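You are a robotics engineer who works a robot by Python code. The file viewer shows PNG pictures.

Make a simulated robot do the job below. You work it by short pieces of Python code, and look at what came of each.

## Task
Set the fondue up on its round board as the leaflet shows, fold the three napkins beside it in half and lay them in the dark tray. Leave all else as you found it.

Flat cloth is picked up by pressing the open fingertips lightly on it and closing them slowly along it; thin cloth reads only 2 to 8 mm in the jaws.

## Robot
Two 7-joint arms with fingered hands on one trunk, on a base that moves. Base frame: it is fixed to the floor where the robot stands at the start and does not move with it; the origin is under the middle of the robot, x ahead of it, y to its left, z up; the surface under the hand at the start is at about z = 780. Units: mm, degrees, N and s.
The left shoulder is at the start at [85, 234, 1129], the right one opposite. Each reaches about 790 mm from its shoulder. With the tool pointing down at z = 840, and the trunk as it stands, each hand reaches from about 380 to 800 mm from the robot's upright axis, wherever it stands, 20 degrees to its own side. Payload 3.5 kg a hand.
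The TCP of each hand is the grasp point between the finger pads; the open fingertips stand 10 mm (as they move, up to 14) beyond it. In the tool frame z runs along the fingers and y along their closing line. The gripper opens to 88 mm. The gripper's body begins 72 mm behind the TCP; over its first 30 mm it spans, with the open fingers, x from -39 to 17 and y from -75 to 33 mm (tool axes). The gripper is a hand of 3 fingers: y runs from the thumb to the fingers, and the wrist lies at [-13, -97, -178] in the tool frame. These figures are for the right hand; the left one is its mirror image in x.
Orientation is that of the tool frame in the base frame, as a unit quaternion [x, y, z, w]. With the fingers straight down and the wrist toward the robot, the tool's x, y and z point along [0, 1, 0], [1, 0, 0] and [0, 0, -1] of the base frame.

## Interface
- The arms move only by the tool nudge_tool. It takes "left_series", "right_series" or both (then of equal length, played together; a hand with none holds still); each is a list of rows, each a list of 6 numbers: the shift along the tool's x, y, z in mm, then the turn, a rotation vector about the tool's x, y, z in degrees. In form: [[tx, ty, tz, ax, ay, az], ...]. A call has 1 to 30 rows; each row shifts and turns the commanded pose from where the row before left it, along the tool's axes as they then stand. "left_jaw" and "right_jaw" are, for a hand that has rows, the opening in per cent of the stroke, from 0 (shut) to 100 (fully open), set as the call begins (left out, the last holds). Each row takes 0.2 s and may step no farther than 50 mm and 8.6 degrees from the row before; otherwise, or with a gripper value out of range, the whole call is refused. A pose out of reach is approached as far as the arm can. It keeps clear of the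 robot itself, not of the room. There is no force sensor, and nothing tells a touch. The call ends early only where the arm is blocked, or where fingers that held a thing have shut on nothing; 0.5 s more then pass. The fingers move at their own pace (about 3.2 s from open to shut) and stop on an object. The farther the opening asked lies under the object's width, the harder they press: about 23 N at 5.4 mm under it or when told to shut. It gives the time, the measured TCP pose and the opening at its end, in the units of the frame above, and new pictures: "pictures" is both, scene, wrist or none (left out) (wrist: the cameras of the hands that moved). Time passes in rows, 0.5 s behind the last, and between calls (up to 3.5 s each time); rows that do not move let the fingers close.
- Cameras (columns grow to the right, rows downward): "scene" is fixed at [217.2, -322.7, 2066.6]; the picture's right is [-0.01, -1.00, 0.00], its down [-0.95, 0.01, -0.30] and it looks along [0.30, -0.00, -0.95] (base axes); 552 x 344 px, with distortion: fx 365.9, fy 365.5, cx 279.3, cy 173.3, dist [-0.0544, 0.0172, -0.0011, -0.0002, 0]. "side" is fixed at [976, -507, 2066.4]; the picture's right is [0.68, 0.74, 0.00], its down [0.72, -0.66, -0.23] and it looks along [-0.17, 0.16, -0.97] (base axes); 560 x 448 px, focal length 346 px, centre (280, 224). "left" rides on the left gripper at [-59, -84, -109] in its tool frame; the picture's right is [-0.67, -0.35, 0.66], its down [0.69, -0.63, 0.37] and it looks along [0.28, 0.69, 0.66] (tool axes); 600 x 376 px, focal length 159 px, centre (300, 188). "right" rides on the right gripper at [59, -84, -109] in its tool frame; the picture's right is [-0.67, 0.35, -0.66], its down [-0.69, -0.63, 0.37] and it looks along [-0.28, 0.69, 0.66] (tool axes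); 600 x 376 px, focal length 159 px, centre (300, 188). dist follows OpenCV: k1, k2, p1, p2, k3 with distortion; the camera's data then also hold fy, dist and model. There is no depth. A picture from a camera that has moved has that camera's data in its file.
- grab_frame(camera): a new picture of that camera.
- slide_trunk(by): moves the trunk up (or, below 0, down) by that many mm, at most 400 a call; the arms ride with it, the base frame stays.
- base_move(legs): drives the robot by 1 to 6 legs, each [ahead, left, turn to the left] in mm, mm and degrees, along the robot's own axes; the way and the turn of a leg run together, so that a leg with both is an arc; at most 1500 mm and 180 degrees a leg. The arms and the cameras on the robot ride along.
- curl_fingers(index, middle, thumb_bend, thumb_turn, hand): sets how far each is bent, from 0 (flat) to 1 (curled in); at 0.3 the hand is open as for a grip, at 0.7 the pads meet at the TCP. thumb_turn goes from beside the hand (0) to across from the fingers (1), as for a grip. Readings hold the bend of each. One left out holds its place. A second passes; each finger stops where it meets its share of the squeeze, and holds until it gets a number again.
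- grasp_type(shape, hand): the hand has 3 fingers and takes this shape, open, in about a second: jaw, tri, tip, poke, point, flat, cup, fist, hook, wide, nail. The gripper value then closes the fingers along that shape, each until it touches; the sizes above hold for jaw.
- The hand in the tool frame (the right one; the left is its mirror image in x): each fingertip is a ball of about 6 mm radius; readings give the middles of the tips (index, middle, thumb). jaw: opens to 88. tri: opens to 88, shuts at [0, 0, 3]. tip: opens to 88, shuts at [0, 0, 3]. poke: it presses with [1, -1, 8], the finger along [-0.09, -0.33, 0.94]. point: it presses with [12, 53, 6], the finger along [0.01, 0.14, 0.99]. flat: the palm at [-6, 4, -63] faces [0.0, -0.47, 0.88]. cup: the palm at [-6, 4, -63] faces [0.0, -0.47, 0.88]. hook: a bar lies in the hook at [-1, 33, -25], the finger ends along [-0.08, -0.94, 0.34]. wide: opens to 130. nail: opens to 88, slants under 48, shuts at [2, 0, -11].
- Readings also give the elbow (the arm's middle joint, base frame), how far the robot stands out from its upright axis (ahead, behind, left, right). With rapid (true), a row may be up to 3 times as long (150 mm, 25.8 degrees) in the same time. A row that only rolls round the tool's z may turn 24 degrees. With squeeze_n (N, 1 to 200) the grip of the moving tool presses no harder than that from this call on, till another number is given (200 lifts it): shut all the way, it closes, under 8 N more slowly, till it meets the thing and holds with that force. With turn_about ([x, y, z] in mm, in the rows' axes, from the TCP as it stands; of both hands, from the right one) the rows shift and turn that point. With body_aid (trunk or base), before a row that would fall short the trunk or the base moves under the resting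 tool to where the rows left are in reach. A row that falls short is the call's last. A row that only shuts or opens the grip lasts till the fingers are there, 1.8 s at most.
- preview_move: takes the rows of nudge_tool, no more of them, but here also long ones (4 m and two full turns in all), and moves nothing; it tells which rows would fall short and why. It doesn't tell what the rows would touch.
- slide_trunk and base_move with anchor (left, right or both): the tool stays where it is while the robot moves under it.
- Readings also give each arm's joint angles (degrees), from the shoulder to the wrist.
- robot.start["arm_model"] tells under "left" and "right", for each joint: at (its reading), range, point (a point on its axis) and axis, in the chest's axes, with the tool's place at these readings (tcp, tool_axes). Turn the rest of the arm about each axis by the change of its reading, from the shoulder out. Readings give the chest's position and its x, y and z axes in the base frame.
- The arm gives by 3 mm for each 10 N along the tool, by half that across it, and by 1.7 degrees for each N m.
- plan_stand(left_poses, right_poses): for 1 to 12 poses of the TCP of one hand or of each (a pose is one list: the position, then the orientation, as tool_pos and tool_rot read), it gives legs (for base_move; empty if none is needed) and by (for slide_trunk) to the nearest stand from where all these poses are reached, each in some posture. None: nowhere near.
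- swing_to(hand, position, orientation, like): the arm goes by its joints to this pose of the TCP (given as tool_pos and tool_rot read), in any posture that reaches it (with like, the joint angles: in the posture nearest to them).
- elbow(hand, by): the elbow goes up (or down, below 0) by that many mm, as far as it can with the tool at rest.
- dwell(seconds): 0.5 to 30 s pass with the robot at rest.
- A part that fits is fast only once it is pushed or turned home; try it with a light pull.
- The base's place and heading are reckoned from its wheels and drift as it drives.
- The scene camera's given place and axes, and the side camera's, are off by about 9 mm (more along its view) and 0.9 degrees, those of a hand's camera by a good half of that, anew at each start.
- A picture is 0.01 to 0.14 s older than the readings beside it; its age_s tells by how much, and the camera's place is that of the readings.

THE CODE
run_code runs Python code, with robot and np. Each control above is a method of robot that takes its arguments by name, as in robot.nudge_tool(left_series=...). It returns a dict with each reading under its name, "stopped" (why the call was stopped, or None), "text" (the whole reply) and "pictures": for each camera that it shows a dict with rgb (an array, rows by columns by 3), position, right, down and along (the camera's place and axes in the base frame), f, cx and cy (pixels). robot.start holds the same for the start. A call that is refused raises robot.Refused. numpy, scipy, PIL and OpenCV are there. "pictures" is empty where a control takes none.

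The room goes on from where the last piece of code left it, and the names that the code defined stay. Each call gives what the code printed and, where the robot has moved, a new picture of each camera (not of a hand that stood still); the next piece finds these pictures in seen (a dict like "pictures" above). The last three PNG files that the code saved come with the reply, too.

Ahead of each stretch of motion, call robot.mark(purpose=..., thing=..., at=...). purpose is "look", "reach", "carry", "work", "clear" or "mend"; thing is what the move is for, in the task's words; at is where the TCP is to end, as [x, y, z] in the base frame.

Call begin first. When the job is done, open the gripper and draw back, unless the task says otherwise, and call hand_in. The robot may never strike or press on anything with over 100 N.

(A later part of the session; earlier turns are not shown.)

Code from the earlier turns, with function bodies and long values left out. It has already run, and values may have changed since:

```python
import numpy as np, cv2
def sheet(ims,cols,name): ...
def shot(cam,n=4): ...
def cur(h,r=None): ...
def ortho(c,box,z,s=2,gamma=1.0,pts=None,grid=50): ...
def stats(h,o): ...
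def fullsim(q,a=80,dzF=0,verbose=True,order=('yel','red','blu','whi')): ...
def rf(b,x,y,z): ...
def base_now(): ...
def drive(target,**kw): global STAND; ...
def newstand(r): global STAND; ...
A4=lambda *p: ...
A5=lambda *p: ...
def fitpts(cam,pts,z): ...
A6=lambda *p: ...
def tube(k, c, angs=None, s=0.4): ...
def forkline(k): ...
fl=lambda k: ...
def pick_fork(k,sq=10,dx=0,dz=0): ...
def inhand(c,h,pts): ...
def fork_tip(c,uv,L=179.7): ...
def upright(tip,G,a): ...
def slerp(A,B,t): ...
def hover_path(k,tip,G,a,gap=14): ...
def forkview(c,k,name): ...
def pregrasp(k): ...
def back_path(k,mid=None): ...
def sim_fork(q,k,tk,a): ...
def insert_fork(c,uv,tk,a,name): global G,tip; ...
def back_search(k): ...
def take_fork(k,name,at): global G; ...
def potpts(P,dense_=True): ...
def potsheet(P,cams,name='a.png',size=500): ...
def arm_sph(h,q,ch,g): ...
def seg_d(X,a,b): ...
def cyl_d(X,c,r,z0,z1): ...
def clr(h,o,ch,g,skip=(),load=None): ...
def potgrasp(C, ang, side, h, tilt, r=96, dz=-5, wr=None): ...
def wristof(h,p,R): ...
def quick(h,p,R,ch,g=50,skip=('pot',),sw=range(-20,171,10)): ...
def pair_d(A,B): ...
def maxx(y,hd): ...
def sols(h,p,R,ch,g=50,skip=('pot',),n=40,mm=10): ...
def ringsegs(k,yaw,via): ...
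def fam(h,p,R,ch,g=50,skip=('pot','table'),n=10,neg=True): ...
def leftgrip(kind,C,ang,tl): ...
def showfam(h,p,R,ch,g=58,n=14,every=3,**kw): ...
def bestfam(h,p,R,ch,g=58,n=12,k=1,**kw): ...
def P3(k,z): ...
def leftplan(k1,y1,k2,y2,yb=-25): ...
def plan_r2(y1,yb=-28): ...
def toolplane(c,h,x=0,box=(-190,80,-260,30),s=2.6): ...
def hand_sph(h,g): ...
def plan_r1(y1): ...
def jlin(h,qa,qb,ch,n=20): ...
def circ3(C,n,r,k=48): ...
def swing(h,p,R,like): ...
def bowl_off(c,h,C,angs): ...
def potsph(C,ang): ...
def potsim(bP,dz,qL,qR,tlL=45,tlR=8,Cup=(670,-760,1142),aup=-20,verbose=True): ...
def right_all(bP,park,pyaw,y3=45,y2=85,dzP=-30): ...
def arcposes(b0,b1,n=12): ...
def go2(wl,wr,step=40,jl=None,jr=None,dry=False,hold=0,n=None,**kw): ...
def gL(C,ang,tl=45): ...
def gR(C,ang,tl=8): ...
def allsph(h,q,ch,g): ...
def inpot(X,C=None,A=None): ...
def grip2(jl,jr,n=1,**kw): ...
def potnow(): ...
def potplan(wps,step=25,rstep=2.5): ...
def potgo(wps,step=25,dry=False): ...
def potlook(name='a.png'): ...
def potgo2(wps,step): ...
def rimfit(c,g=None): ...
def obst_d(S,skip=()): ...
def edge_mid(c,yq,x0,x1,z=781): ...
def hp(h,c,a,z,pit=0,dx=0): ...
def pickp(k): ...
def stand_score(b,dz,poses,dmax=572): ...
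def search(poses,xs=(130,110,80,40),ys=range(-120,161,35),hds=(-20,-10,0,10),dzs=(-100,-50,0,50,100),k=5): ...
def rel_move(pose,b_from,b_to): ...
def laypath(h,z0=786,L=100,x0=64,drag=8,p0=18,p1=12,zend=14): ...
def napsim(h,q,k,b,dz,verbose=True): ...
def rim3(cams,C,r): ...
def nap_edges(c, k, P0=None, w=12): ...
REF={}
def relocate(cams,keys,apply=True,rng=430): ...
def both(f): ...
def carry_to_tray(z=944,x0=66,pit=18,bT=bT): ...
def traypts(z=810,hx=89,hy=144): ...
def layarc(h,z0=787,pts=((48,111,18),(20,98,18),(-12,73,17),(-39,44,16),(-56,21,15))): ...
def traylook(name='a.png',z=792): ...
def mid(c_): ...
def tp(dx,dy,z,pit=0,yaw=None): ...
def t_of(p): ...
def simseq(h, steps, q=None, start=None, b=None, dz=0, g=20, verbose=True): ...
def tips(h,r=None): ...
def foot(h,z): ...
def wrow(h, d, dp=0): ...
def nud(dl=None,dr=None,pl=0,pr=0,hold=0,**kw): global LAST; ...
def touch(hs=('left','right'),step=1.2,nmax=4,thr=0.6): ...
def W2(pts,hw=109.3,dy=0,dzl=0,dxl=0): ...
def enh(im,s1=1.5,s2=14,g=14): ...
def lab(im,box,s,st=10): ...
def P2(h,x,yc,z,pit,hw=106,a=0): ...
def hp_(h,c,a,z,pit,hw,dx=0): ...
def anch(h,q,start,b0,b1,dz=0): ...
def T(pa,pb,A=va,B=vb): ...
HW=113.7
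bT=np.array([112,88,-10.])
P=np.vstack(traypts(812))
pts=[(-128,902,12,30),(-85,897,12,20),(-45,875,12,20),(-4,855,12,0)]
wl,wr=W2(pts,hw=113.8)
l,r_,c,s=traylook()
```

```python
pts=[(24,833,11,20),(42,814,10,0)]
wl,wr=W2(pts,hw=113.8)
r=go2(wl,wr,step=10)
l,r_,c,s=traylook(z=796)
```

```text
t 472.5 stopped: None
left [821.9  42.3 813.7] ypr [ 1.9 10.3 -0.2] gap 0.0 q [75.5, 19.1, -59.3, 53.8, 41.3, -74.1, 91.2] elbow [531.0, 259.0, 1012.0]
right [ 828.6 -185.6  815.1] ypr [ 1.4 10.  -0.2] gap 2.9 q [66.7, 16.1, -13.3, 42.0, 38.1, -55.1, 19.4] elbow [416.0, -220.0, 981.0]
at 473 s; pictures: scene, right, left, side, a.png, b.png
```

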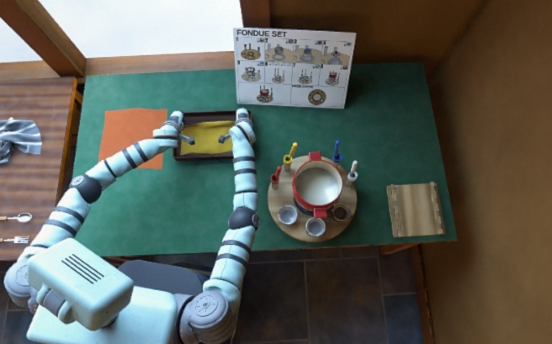

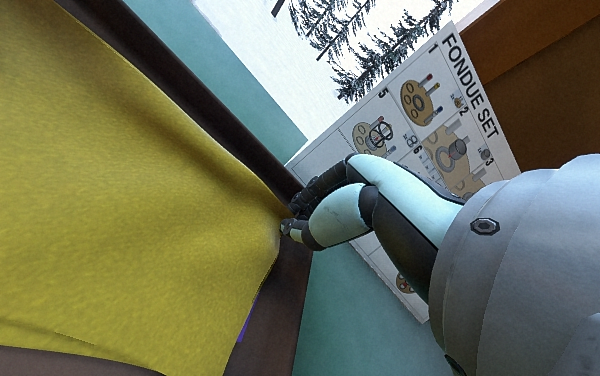

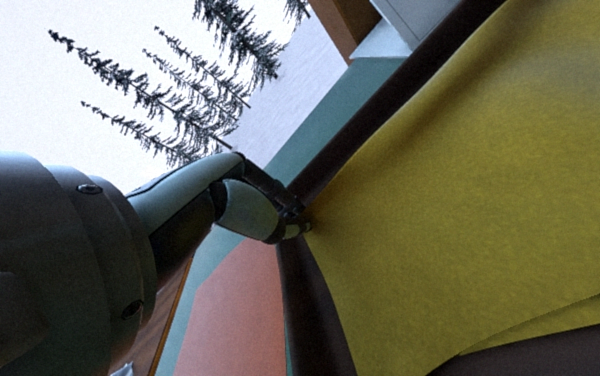

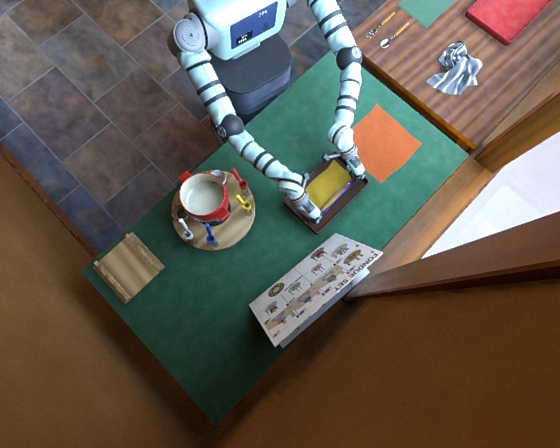

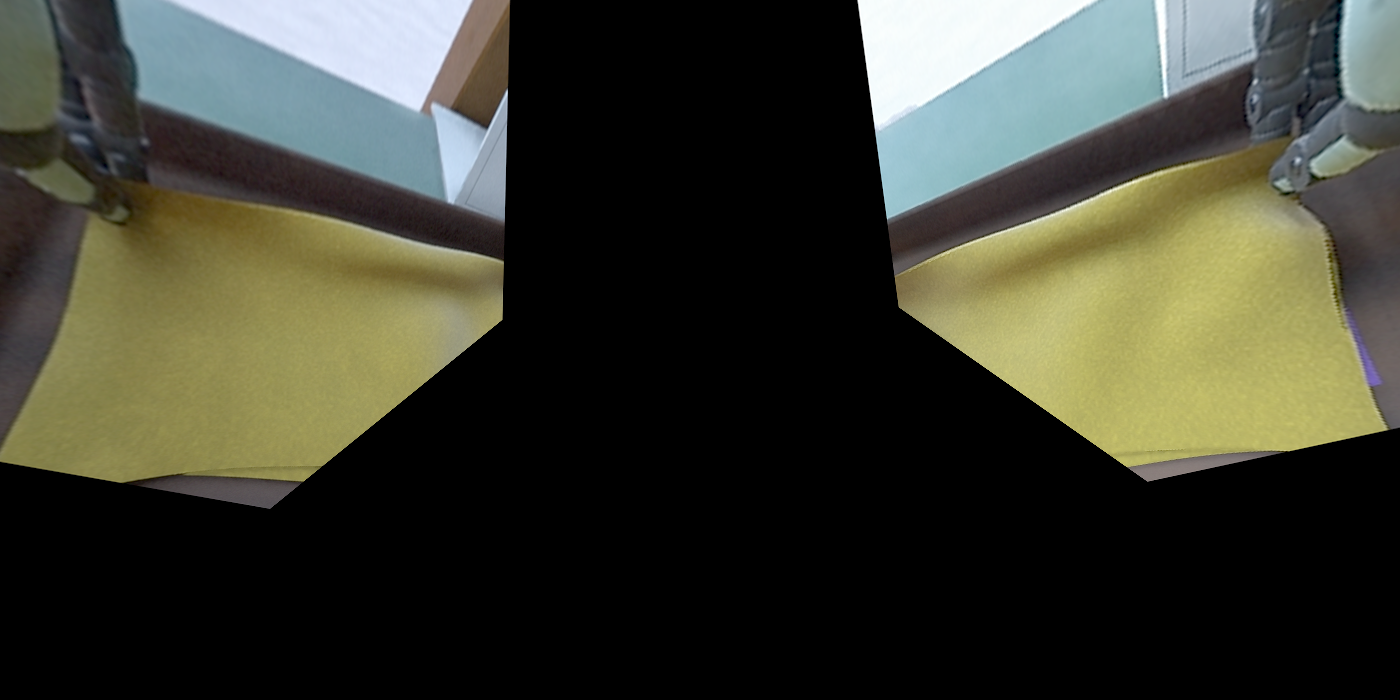

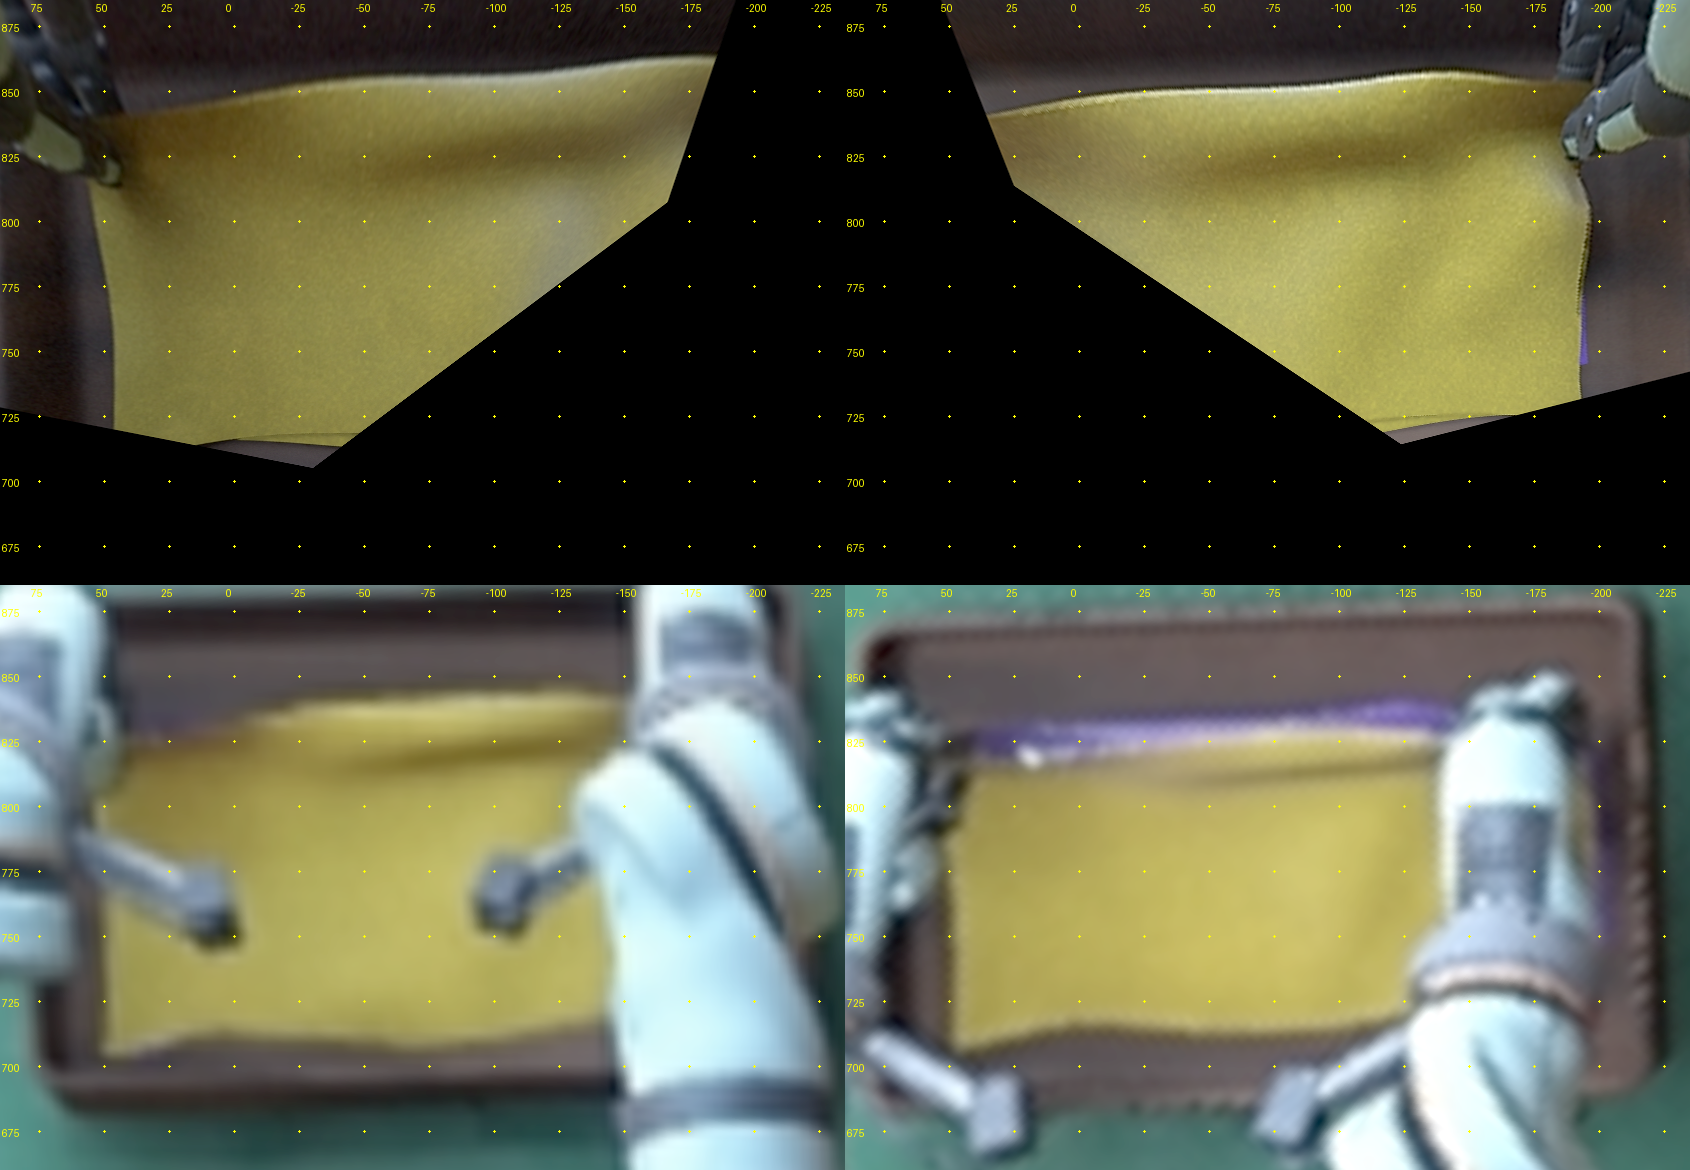

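```python
robot.mark(purpose='clear',thing='yellow napkin',at=[780,0,865])
r=grip2(26,26,n=4)
OC=(778.6,239.6); OA=0.7
P=np.array([p for p,n in REF['orange']]); N=np.array([n for p,n in REF['orange']])
for nm,m in [('left',N[:,1]>0.7),('right',N[:,1]<-0.7),('far',N[:,0]>0.7),('near',N[:,0]<-0.7)]: print(nm,P[m][:,:2].round(1).tolist())
b0=base_now(); print(b0)
for bO in [(103,300,-8),(103,260,-7)]:
    bO=np.array(bO,float); print(bO,maxx(bO[1],bO[2]))
    for h,sg in (('left',1),('right',-1)):
        p,R=cur(h); pre=rel_move(hp_(h,OC,OA,862,2,113.5),bO,b0); fin=rel_move(tp(-150,sg*HW,928,12),bT,bO)
        simseq(h,[('up',[(p+[1,0,25],R,15),pre]),('drive','base',bO),('down',[hp_(h,OC,OA,788,0.8,113.5)]),('lift',[hp_(h,(765,240),1,880,8,113.5)+(30,),hp_(h,(680,225),2,926,12,113.5)+(30,),fin]),('drive','base',bT)])
l,r_,c,s=traylook(z=796)
```

```text
t 474.3 stopped: None
left [821.9  42.3 813.8] ypr [ 1.9 10.3 -0.2] gap 27.3 q [75.5, 19.1, -59.3, 53.9, 41.3, -74.1, 91.3] elbow [531.0, 259.0, 1012.0]
right [ 828.5 -185.7  815. ] ypr [ 1.4 10.  -0.2] gap 24.6 q [66.7, 16.1, -13.3, 42.0, 38.1, -55.1, 19.4] elbow [416.0, -220.0, 981.0]
[[-4.8, 19.2, 2.3], [9.9, 19.4, 3.3], [-0.3, -19.8, 2.0]] [[4.9, 18.8, 3.1], [-8.7, 18.8, 3.4], [0.3, -19.2, 2.0]]
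left [[887.0, 368.6], [876.1, 367.1], [865.1, 365.9], [854.1, 365.1], [843.1, 364.8], [832.1, 364.7], [821.1, 364.8], [810.1, 365.4], [799.1, 366.0], [788.1, 366.6], [777.0, 367.2], [766.0, 367.5], [755.0, 367.8], [744.0, 367.8], [733.0, 367.6], [722.0, 367.7], [711.0, 367.2], [700.0, 366.8], [689.0, 366.6], [678.0, 366.9], [667.0, 367.3]]
right [[670.2, 117.7], [681.2, 117.9], [692.2, 118.4], [703.2, 118.0], [714.2, 117.7], [725.2, 116.7], [736.2, 115.5], [747.2, 114.3], [758.3, 113.2], [769.3, 112.1], [780.3, 112.0], [791.3, 111.5], [802.3, 111.8], [813.3, 112.3], [824.3, 113.2], [835.3, 114.5], [846.2, 115.3], [857.2, 115.9], [868.2, 116.8], [879.2, 117.5], [890.2, 118.3]]
far [[905.3, 133.1], [904.9, 144.1], [904.6, 155.1], [904.9, 166.1], [905.5, 177.1], [906.6, 188.1], [907.8, 199.1], [909.3, 210.2], [910.5, 221.2], [911.1, 232.2], [911.3, 243.2], [911.1, 254.2], [910.1, 265.2], [909.0, 276.2], [907.7, 287.1], [905.9, 298.1], [904.8, 309.1], [904.0, 320.1], [903.1, 331.1], [902.6, 342.1], [902.1, 353.1]]
near [[651.0, 349.9], [652.8, 338.9], [654.9, 327.9], [656.0, 317.0], [656.6, 306.0], [656.6, 295.0], [656.6, 284.0], [656.4, 273.0], [656.0, 261.9], [655.9, 250.9], [655.9, 239.9], [656.4, 228.9], [657.3, 218.0], [657.7, 207.0], [658.1, 196.0], [658.0, 185.0], [657.7, 174.0], [657.0, 163.0], [655.8, 151.9], [654.5, 140.9], [653.4, 129.9]]
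[106.90767421  97.12283223  -9.53557492]
[103. 300.  -8.] 108.6169526368704
   up q [69, 38, -51, 81, 61, -91, 88] elb [505, 381, 1020] | elb min z 1013 y 274..380 | marg [94, 43, 88, 53, 103, 73, 81] | min|j6| 75 d 502..566 {'fred': 281, 'board': 284, 'fyel': 302, 'pot': 354}
   drive tcp [777. 353. 862.] {'fred': 384, 'board': 402, 'fyel': 416, 'pot': 460}
   down q [65, 35, -55, 74, 53, -80, 85] elb [483, 583, 991] | elb min z 990 y 582..593 | marg [101, 58, 92, 63, 104, 74, 84] | min|j6| 79 d 503..520 {'board': 569, 'fred': 571, 'fyel': 608, 'pot': 646}
   lift q [69, 28, -54, 114, 75, -145, 139] elb [492, 546, 996] | elb min z 992 y 545..621 | marg [101, 51, 93, 29, 89, 19, 33] | min|j6| 81 d 382..516 {'fred': 465, 'board': 494, 'fyel': 522, 'pot': 542}
   drive tcp [630.  36. 928.] {'fred': 242, 'board': 295, 'fyel': 304, 'pot': 316}
   up q [64, 9, -12, 63, 37, -88, 43] elb [403, -175, 960] | elb min z 960 y -212..-174 | marg [103, 32, 134, 41, 125, 76, 129] | min|j6| 56 d 548..585 {'fred': 38, 'leaflet': 76, 'fyel': 86, 'pot': 107}
   drive tcp [780. 126. 862.] {'fred': 129, 'board': 150, 'pot': 187, 'fyel': 189}
   down q [62, 8, -16, 54, 33, -74, 40] elb [398, 39, 948] | elb min z 948 y 35..38 | marg [106, 31, 131, 52, 127, 77, 129] | min|j6| 74 d 549..566 {'board': 301, 'fred': 310, 'pot': 361, 'fyel': 371}
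   lift q [40, 14, 0, 116, 54, -116, 46] elb [310, -21, 874] | elb min z 873 y -20..36 | marg [106, 31, 131, 28, 110, 48, 122] | min|j6| 75 d 371..561 {'board': 267, 'fred': 270, 'fyel': 328, 'pot': 336}
   drive tcp [ 636. -191.  928.] {'fred': 42, 'board': 95, 'fyel': 107, 'pot': 123}
[103. 260.  -7.] 111.26765839271013
   up q [68, 43, -51, 84, 62, -88, 85] elb [499, 405, 1023] | elb min z 1013 y 274..404 | marg [94, 43, 88, 53, 102, 76, 81] | min|j6| 75 d 494..566 {'fred': 281, 'board': 284, 'fyel': 302, 'pot': 354}
   drive tcp [777. 353. 862.] {'fred': 409, 'board': 426, 'fyel': 442, 'pot': 486}
   down q [63, 39, -54, 76, 54, -77, 82] elb [472, 573, 993] | elb min z 992 y 572..583 | marg [103, 62, 93, 61, 103, 77, 88] | min|j6| 77 d 496..514 {'board': 569, 'fred': 571, 'fyel': 608, 'pot': 646}
   lift q [71, 30, -55, 114, 76, -143, 140] elb [491, 515, 1006] | elb min z 994 y 515..618 | marg [99, 53, 92, 26, 88, 21, 32] | min|j6| 78 d 372..509 {'fred': 439, 'board': 470, 'fyel': 496, 'pot': 516}
   drive tcp [630.  36. 928.] {'fred': 242, 'board': 295, 'fyel': 304, 'pot': 316}
   up q [65, 5, -13, 62, 34, -89, 47] elb [405, -157, 961] | elb min z 961 y -212..-157 | marg [103, 28, 134, 41, 125, 75, 125] | min|j6| 56 d 550..585 {'fred': 38, 'leaflet': 76, 'fyel': 86, 'pot': 107}
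   drive tcp [780. 126. 862.] {'fred': 147, 'board': 159, 'pot': 199, 'fyel': 209, 'stand': 295}
   down q [63, 5, -17, 53, 30, -75, 44] elb [404, 20, 950] | elb min z 949 y 18..20 | marg [105, 28, 130, 51, 130, 76, 125] | min|j6| 75 d 551..567 {'board': 284, 'fred': 296, 'pot': 343, 'stand': 356}
   lift q [40, 13, 2, 116, 53, -116, 44] elb [316, -49, 872] | elb min z 871 y -48..18 | marg [106, 28, 130, 28, 111, 48, 120] | min|j6| 76 d 371..563 {'fred': 233, 'board': 238, 'fyel': 290, 'pot': 301}
   drive tcp [ 636. -191.  928.] {'fred': 42, 'board': 98, 'fyel': 107, 'pot': 125}
at 474 s; pictures: scene, right, left, side, a.png, b.png
```

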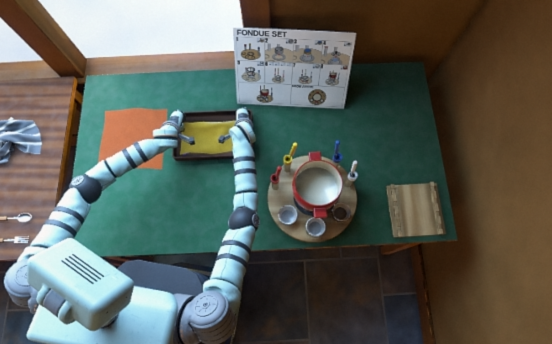

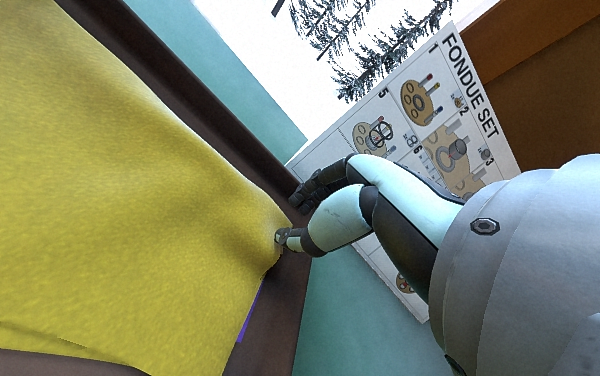

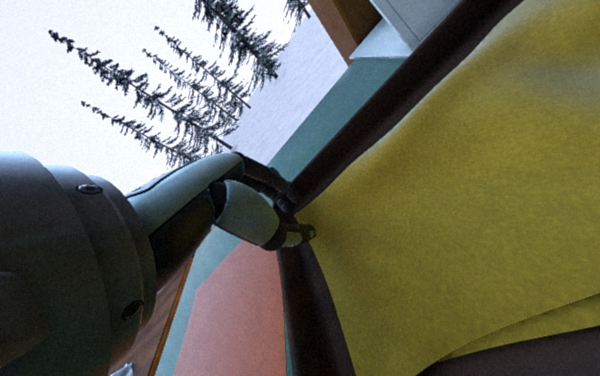

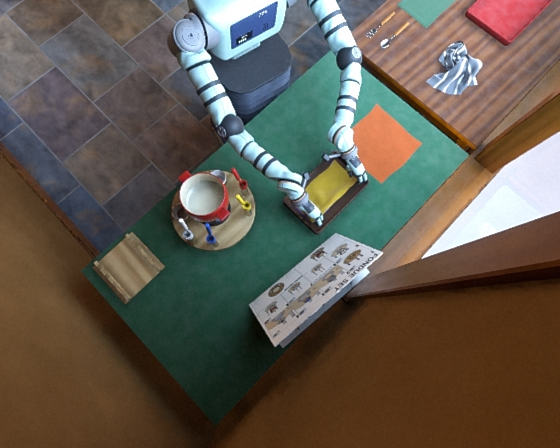

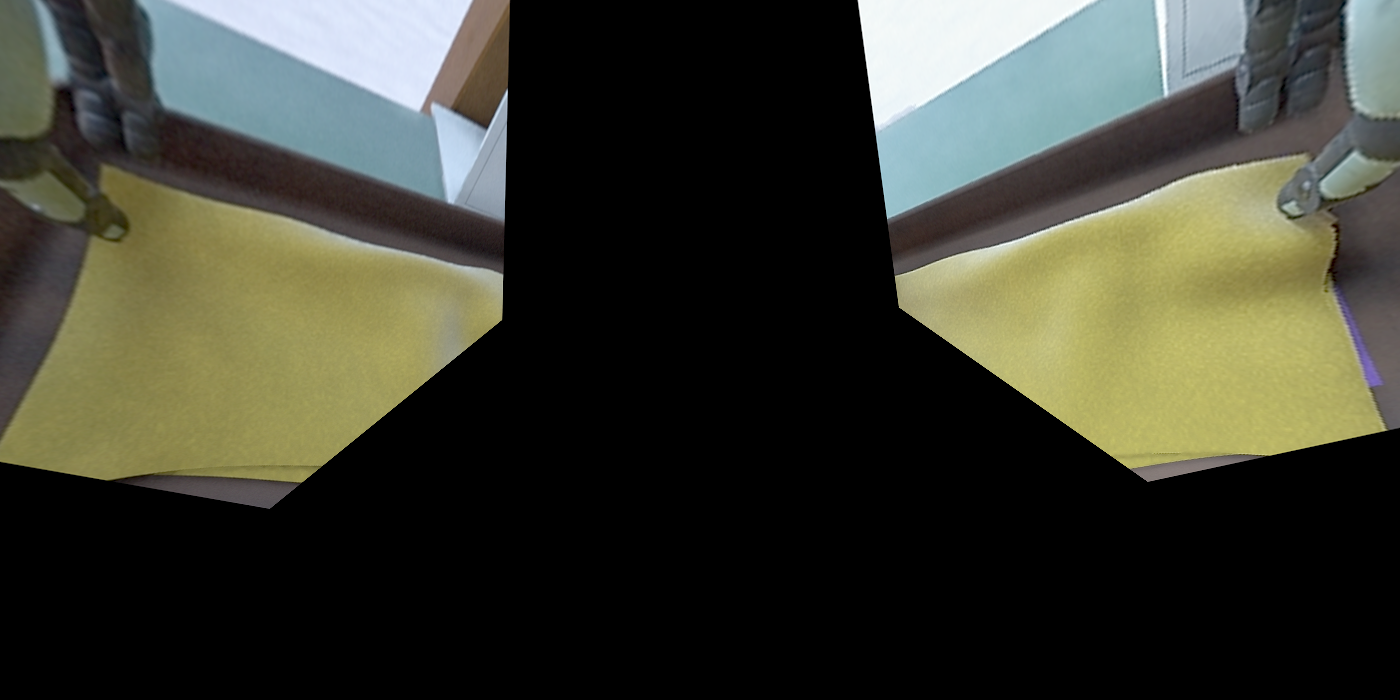

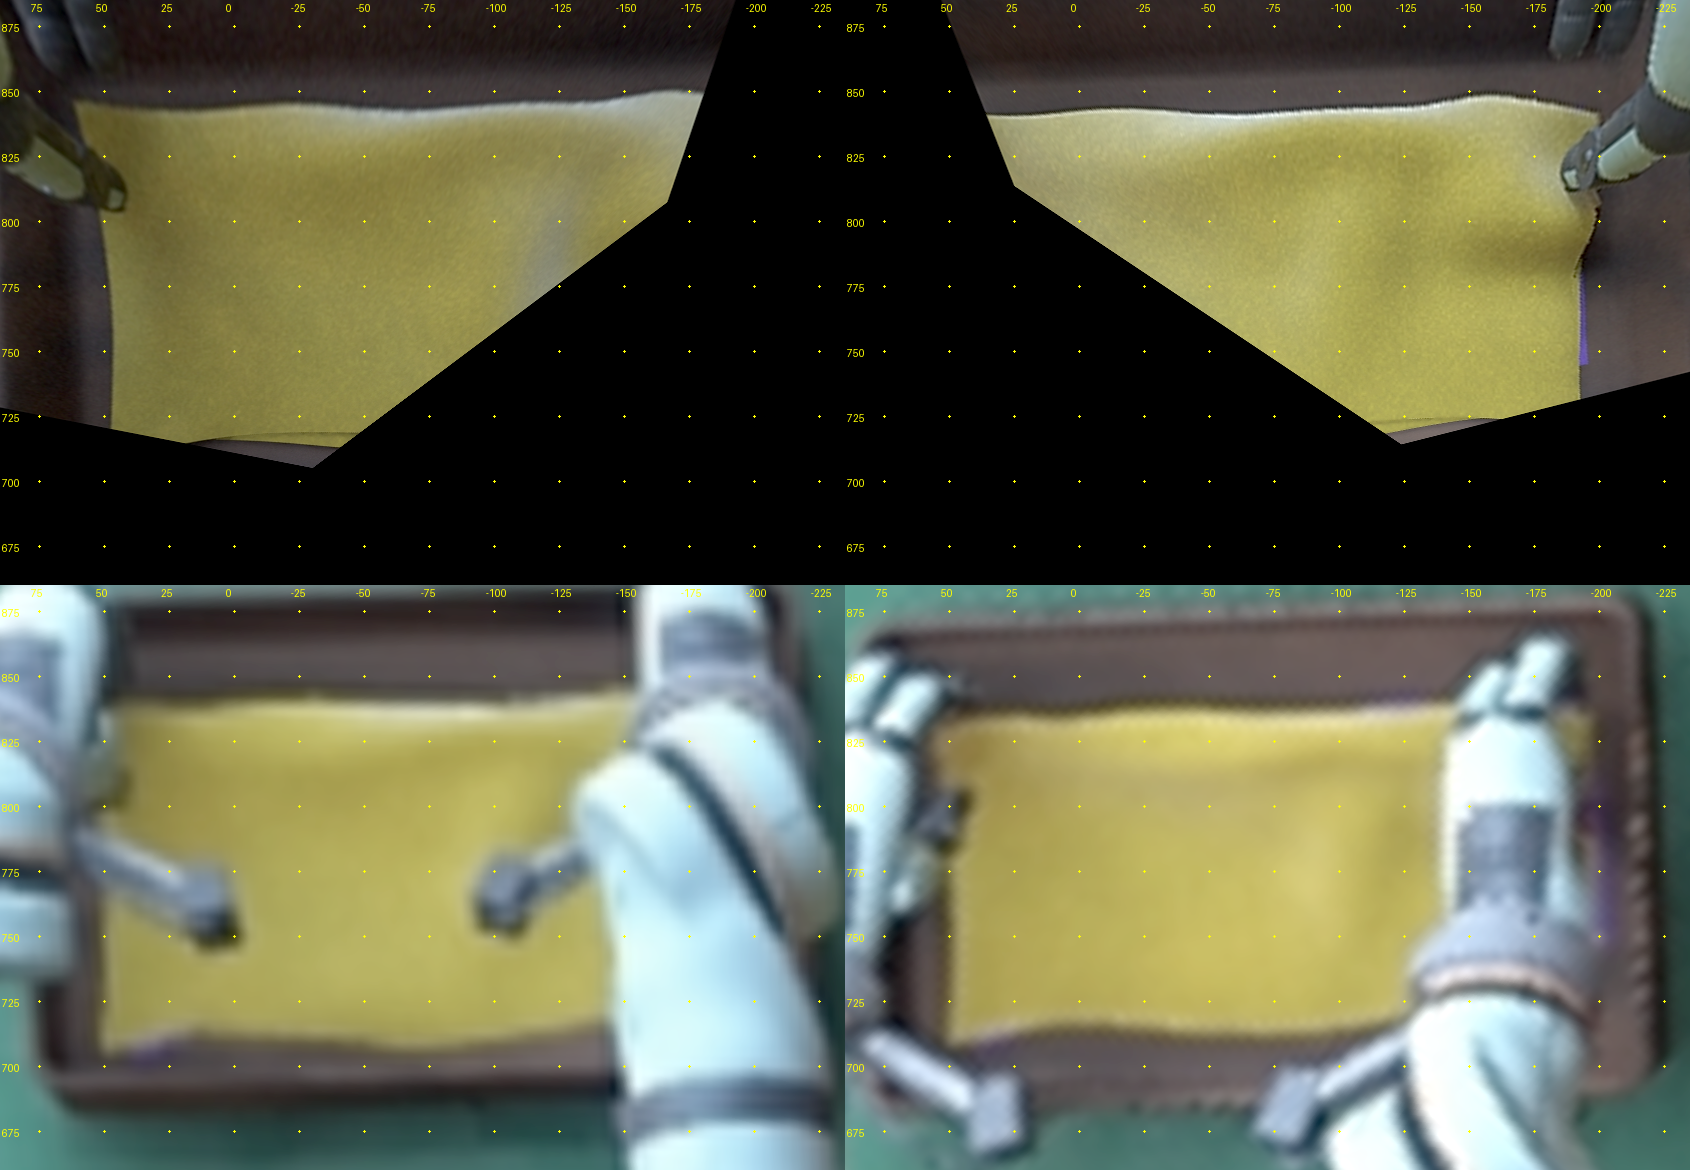

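```python
bO=np.array([100,300,-8.]); b0=base_now()
W={}
for h in('left','right'):
    p,R=cur(h); W[h]=[(p+[1,0,28],R,15),rel_move(hp_(h,OC,OA,866,2,113.5),bO,b0)]
robot.mark(purpose='reach',thing='orange napkin',at=[778.6,239.6,788])
r=go2(W['left'],W['right'],step=26,jl=37,jr=37)
l,r_,c,s=traylook(z=798); L103_,R103_=l,r_
r=drive(bO)
l=shot('left',2); r_=shot('right',2); c=shot('scene',4); s=shot('side',4)
x=relocate([l,r_],['orange'],apply=True)
l=shot('left',2); r_=shot('right',2)
print(cur('left')[0],cur('right')[0],base_now())
pts=np.vstack([foot('left',781),foot('right',781)])
sheet([ortho(k,(635,930,60,390),781,2.4,0.9,pts=pts,grid=25) for k in (l,r_,c,s)],2,'c.png')
```

```text
t 476.9 stopped: None
left [784.8 131.3 866.6] ypr [-1.   1.8  0. ] gap 36.8 q [70.6, 38.8, -52.3, 80.6, 61.8, -89.9, 87.7] elbow [537.0, 365.0, 1027.0]
right [781.2 -94.9 866.4] ypr [-0.8  2.2  0.1] gap 36.5 q [65.6, 12.3, -18.1, 63.1, 41.7, -86.8, 46.6] elbow [414.0, -200.0, 970.0]
t 482.5 stopped: stopped in leg 1: the robot was blocked (the scanner: something stands in the base's way); the commanded pose is now the measured one
left [782.  251.2 866.8] ypr [-0.1  1.8  0. ] gap 36.8 q [70.6, 38.8, -52.2, 80.6, 61.9, -89.9, 87.7] elbow [534.0, 481.0, 1027.0]
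right [781.8  25.  866. ] ypr [0.1 2.3 0.2] gap 36.5 q [65.6, 12.3, -18.2, 63.1, 41.6, -86.7, 46.7] elbow [420.0, -87.0, 970.0]
base [132.2, 207.4, -10.8] [111.7 205.4  -8.6]
shift [-0.52  1.94 -0.19  0.88] 91 res 0.38
   right 39 [ 0.  -0.2  0.3]
   left 52 [-0.2  0.2 -0.2]
[781.59375914 250.9824999  866.8       ] [780.70206271  24.71693717 866.        ] [111.2012706  207.32002962  -8.82222604]
at 483 s; pictures: scene, right, left, side, a.png, b.png, c.png
```

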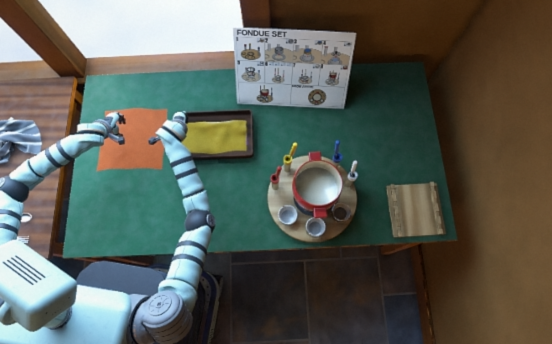

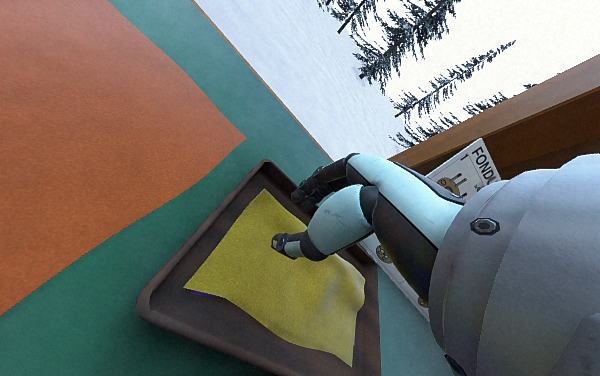

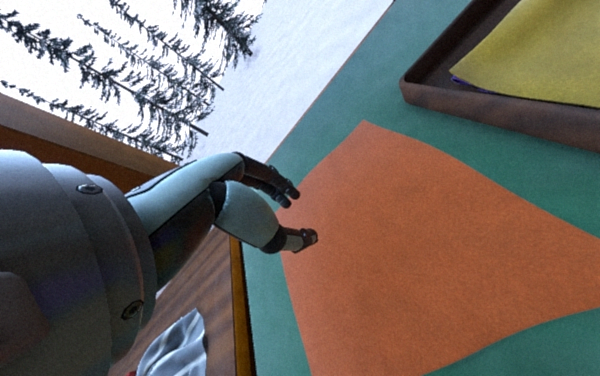

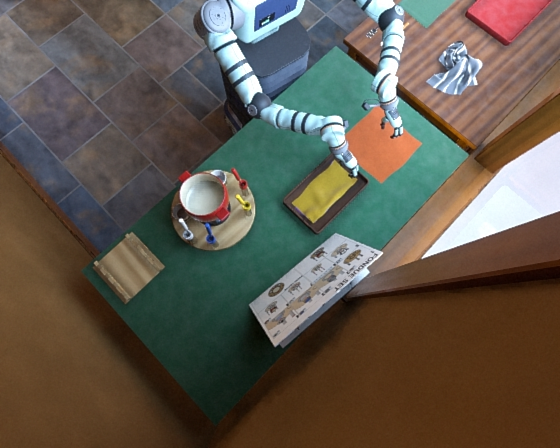

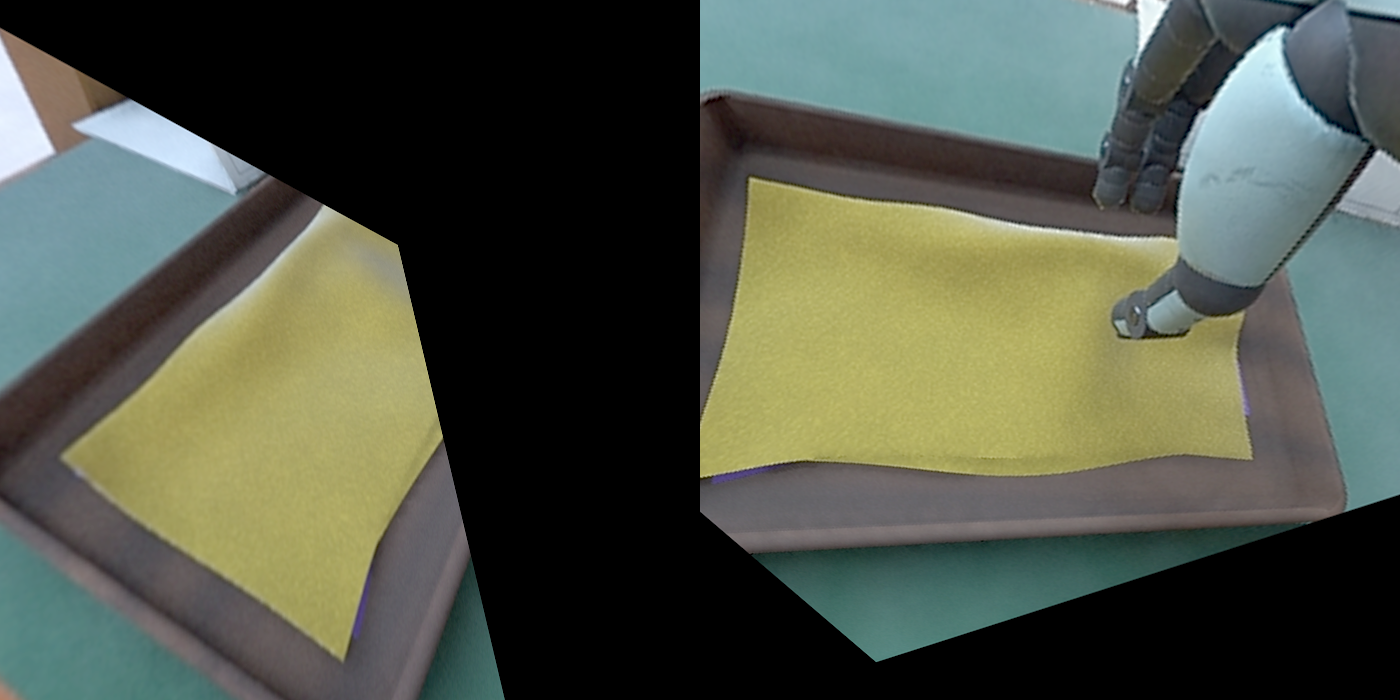

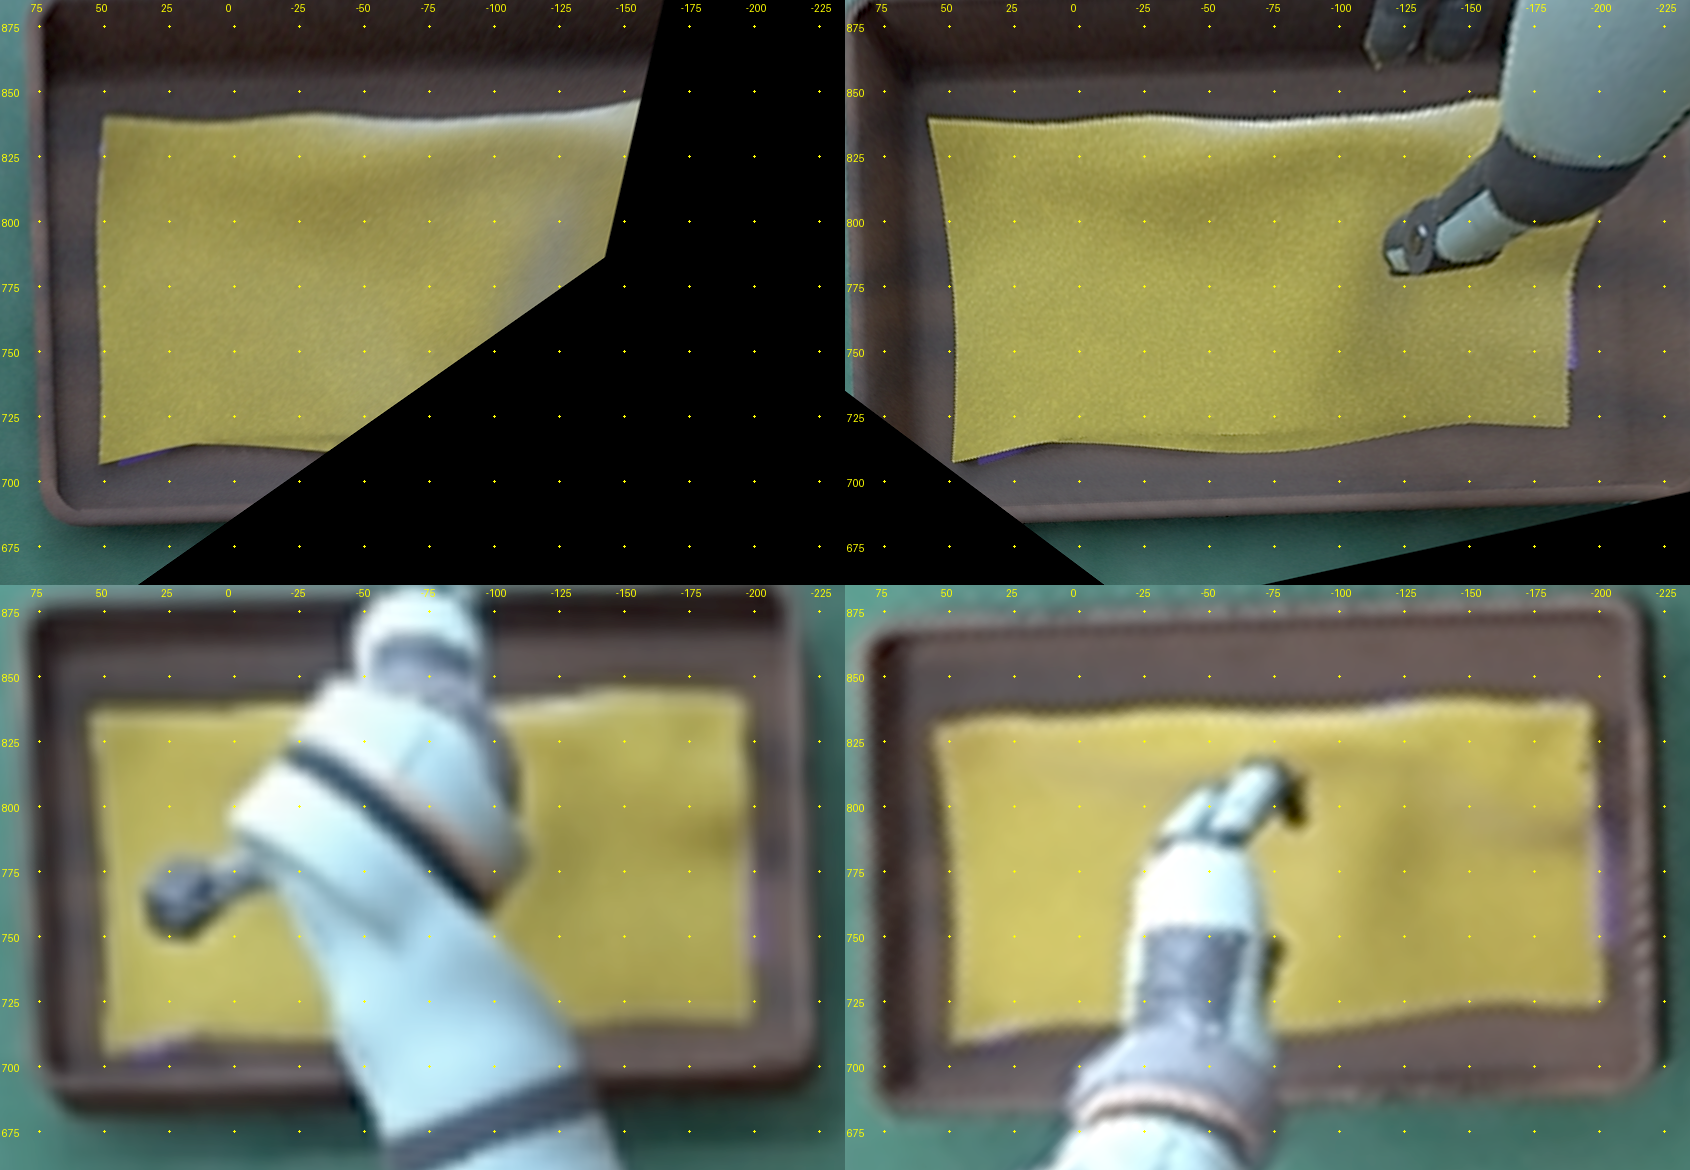

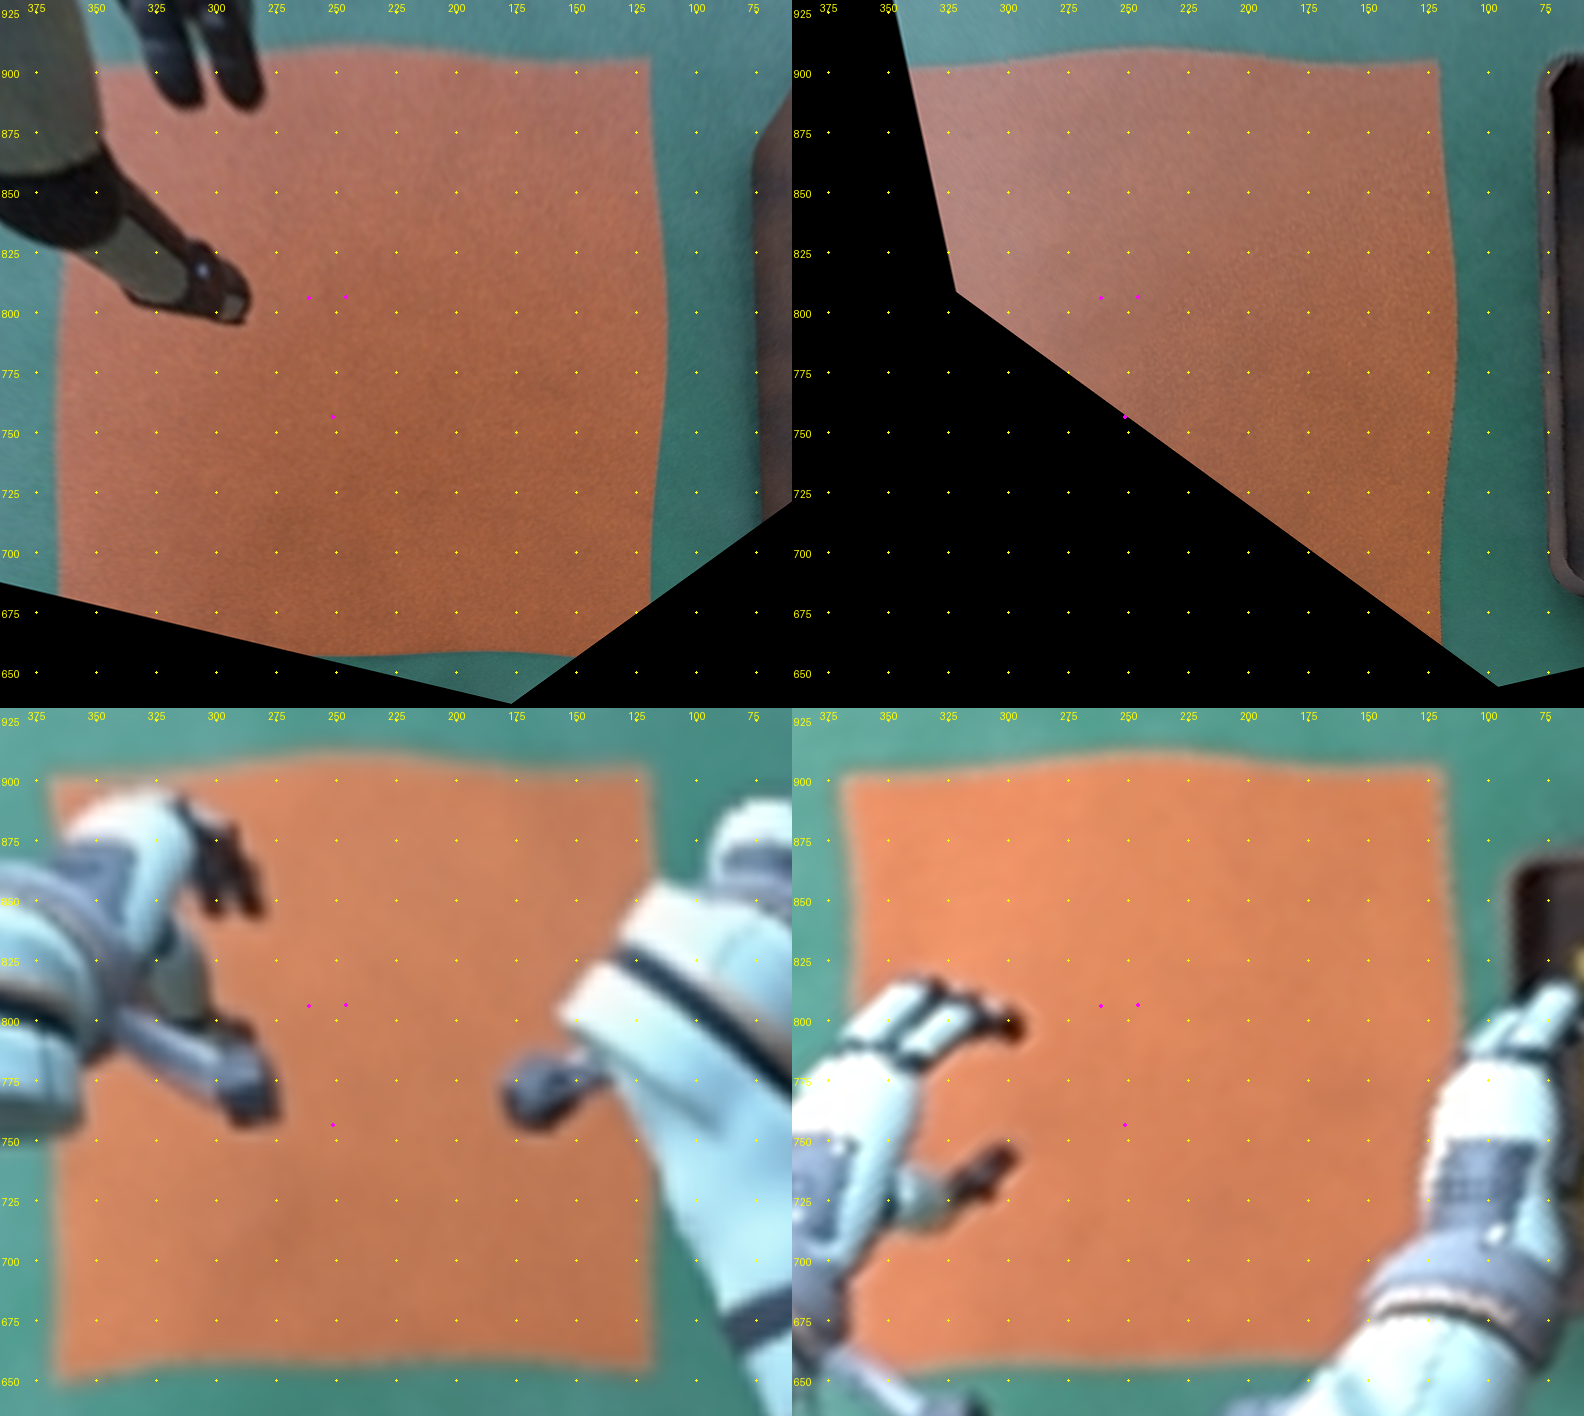

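```python
OC=(778.3,239.5); OA=0.7
b0=base_now()
PT={'left':0.7,'right':0.0}
W={}
for h,sg in (('left',1),('right',-1)):
    W[h]=[hp_(h,(779,232),OA,848,1,113.4)+(20,),hp_(h,OC,OA,812,PT[h],113.4)]
    fin=rel_move(tp(-150,sg*HW,928,12),bT,b0); print(fin[0].round())
    simseq(h,[('to',W[h]),('down',[hp_(h,OC,OA,787,0.8,113.5)]),('lift',[hp_(h,(765,240),1,880,8,113.5)+(30,),hp_(h,(655,200),2,928,12,113.5)+(40,),fin]),('drive','base',bT)])
go2(W['left'],W['right'],step=24,dry=True)
```

```text
[630. 166. 928.]
   to q [60, 50, -51, 84, 59, -78, 80] elb [473, 566, 1009] | elb min z 1008 y 500..566 | marg [100, 63, 95, 57, 101, 74, 85] | min|j6| 77 d 484..502 {'fred': 479, 'board': 494, 'fyel': 513, 'pot': 556}
   down q [58, 48, -52, 82, 56, -74, 79] elb [470, 562, 998] | elb min z 997 y 561..564 | marg [111, 71, 95, 60, 106, 87, 93] | min|j6| 74 d 490..495 {'board': 569, 'fred': 573, 'fyel': 608, 'pot': 646}
   lift q [73, 31, -58, 113, 75, -139, 139] elb [512, 452, 1019] | elb min z 1000 y 452..603 | marg [97, 54, 89, 18, 89, 25, 33] | min|j6| 75 d 338..491 {'fred': 365, 'board': 403, 'fyel': 422, 'pot': 442}
   drive tcp [630.  36. 928.] {'fred': 239, 'board': 294, 'fyel': 300, 'pot': 315}
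[641. -61. 928.]
   to q [71, 1, -25, 45, 33, -75, 51] elb [423, -7, 984] | elb min z 969 y -71..-7 | marg [99, 24, 122, 43, 123, 77, 120] | min|j6| 75 d 550..582 {'fred': 207, 'board': 211, 'pot': 256, 'fyel': 270}
   down q [70, 0, -27, 42, 31, -70, 51] elb [420, -5, 978] | elb min z 978 y -6..-5 | marg [99, 23, 120, 40, 131, 90, 121] | min|j6| 69 d 582..585 {'fred': 265, 'board': 269, 'pot': 315, 'stand': 333}
   lift q [41, 20, -3, 115, 55, -112, 49] elb [316, -140, 884] | elb min z 883 y -140..-8 | marg [100, 24, 120, 29, 109, 49, 111] | min|j6| 71 d 378..581 {'board': 165, 'fred': 165, 'fyel': 222, 'pot': 226}
   drive tcp [ 636. -191.  928.] {'fred': 40, 'board': 84, 'fyel': 103, 'pot': 112}
7 rows; every row is in reach
left fingertips at the last pose, as now bent (base frame): [[826.0, 324.0, 809.0], [827.0, 339.0, 809.0], [778.0, 330.0, 810.0]]
right fingertips at the last pose, as now bent (base frame): [[822.0, 107.0, 809.0], [822.0, 93.0, 809.0], [772.0, 103.0, 810.0]]
at 483 s; pictures: scene, side
```

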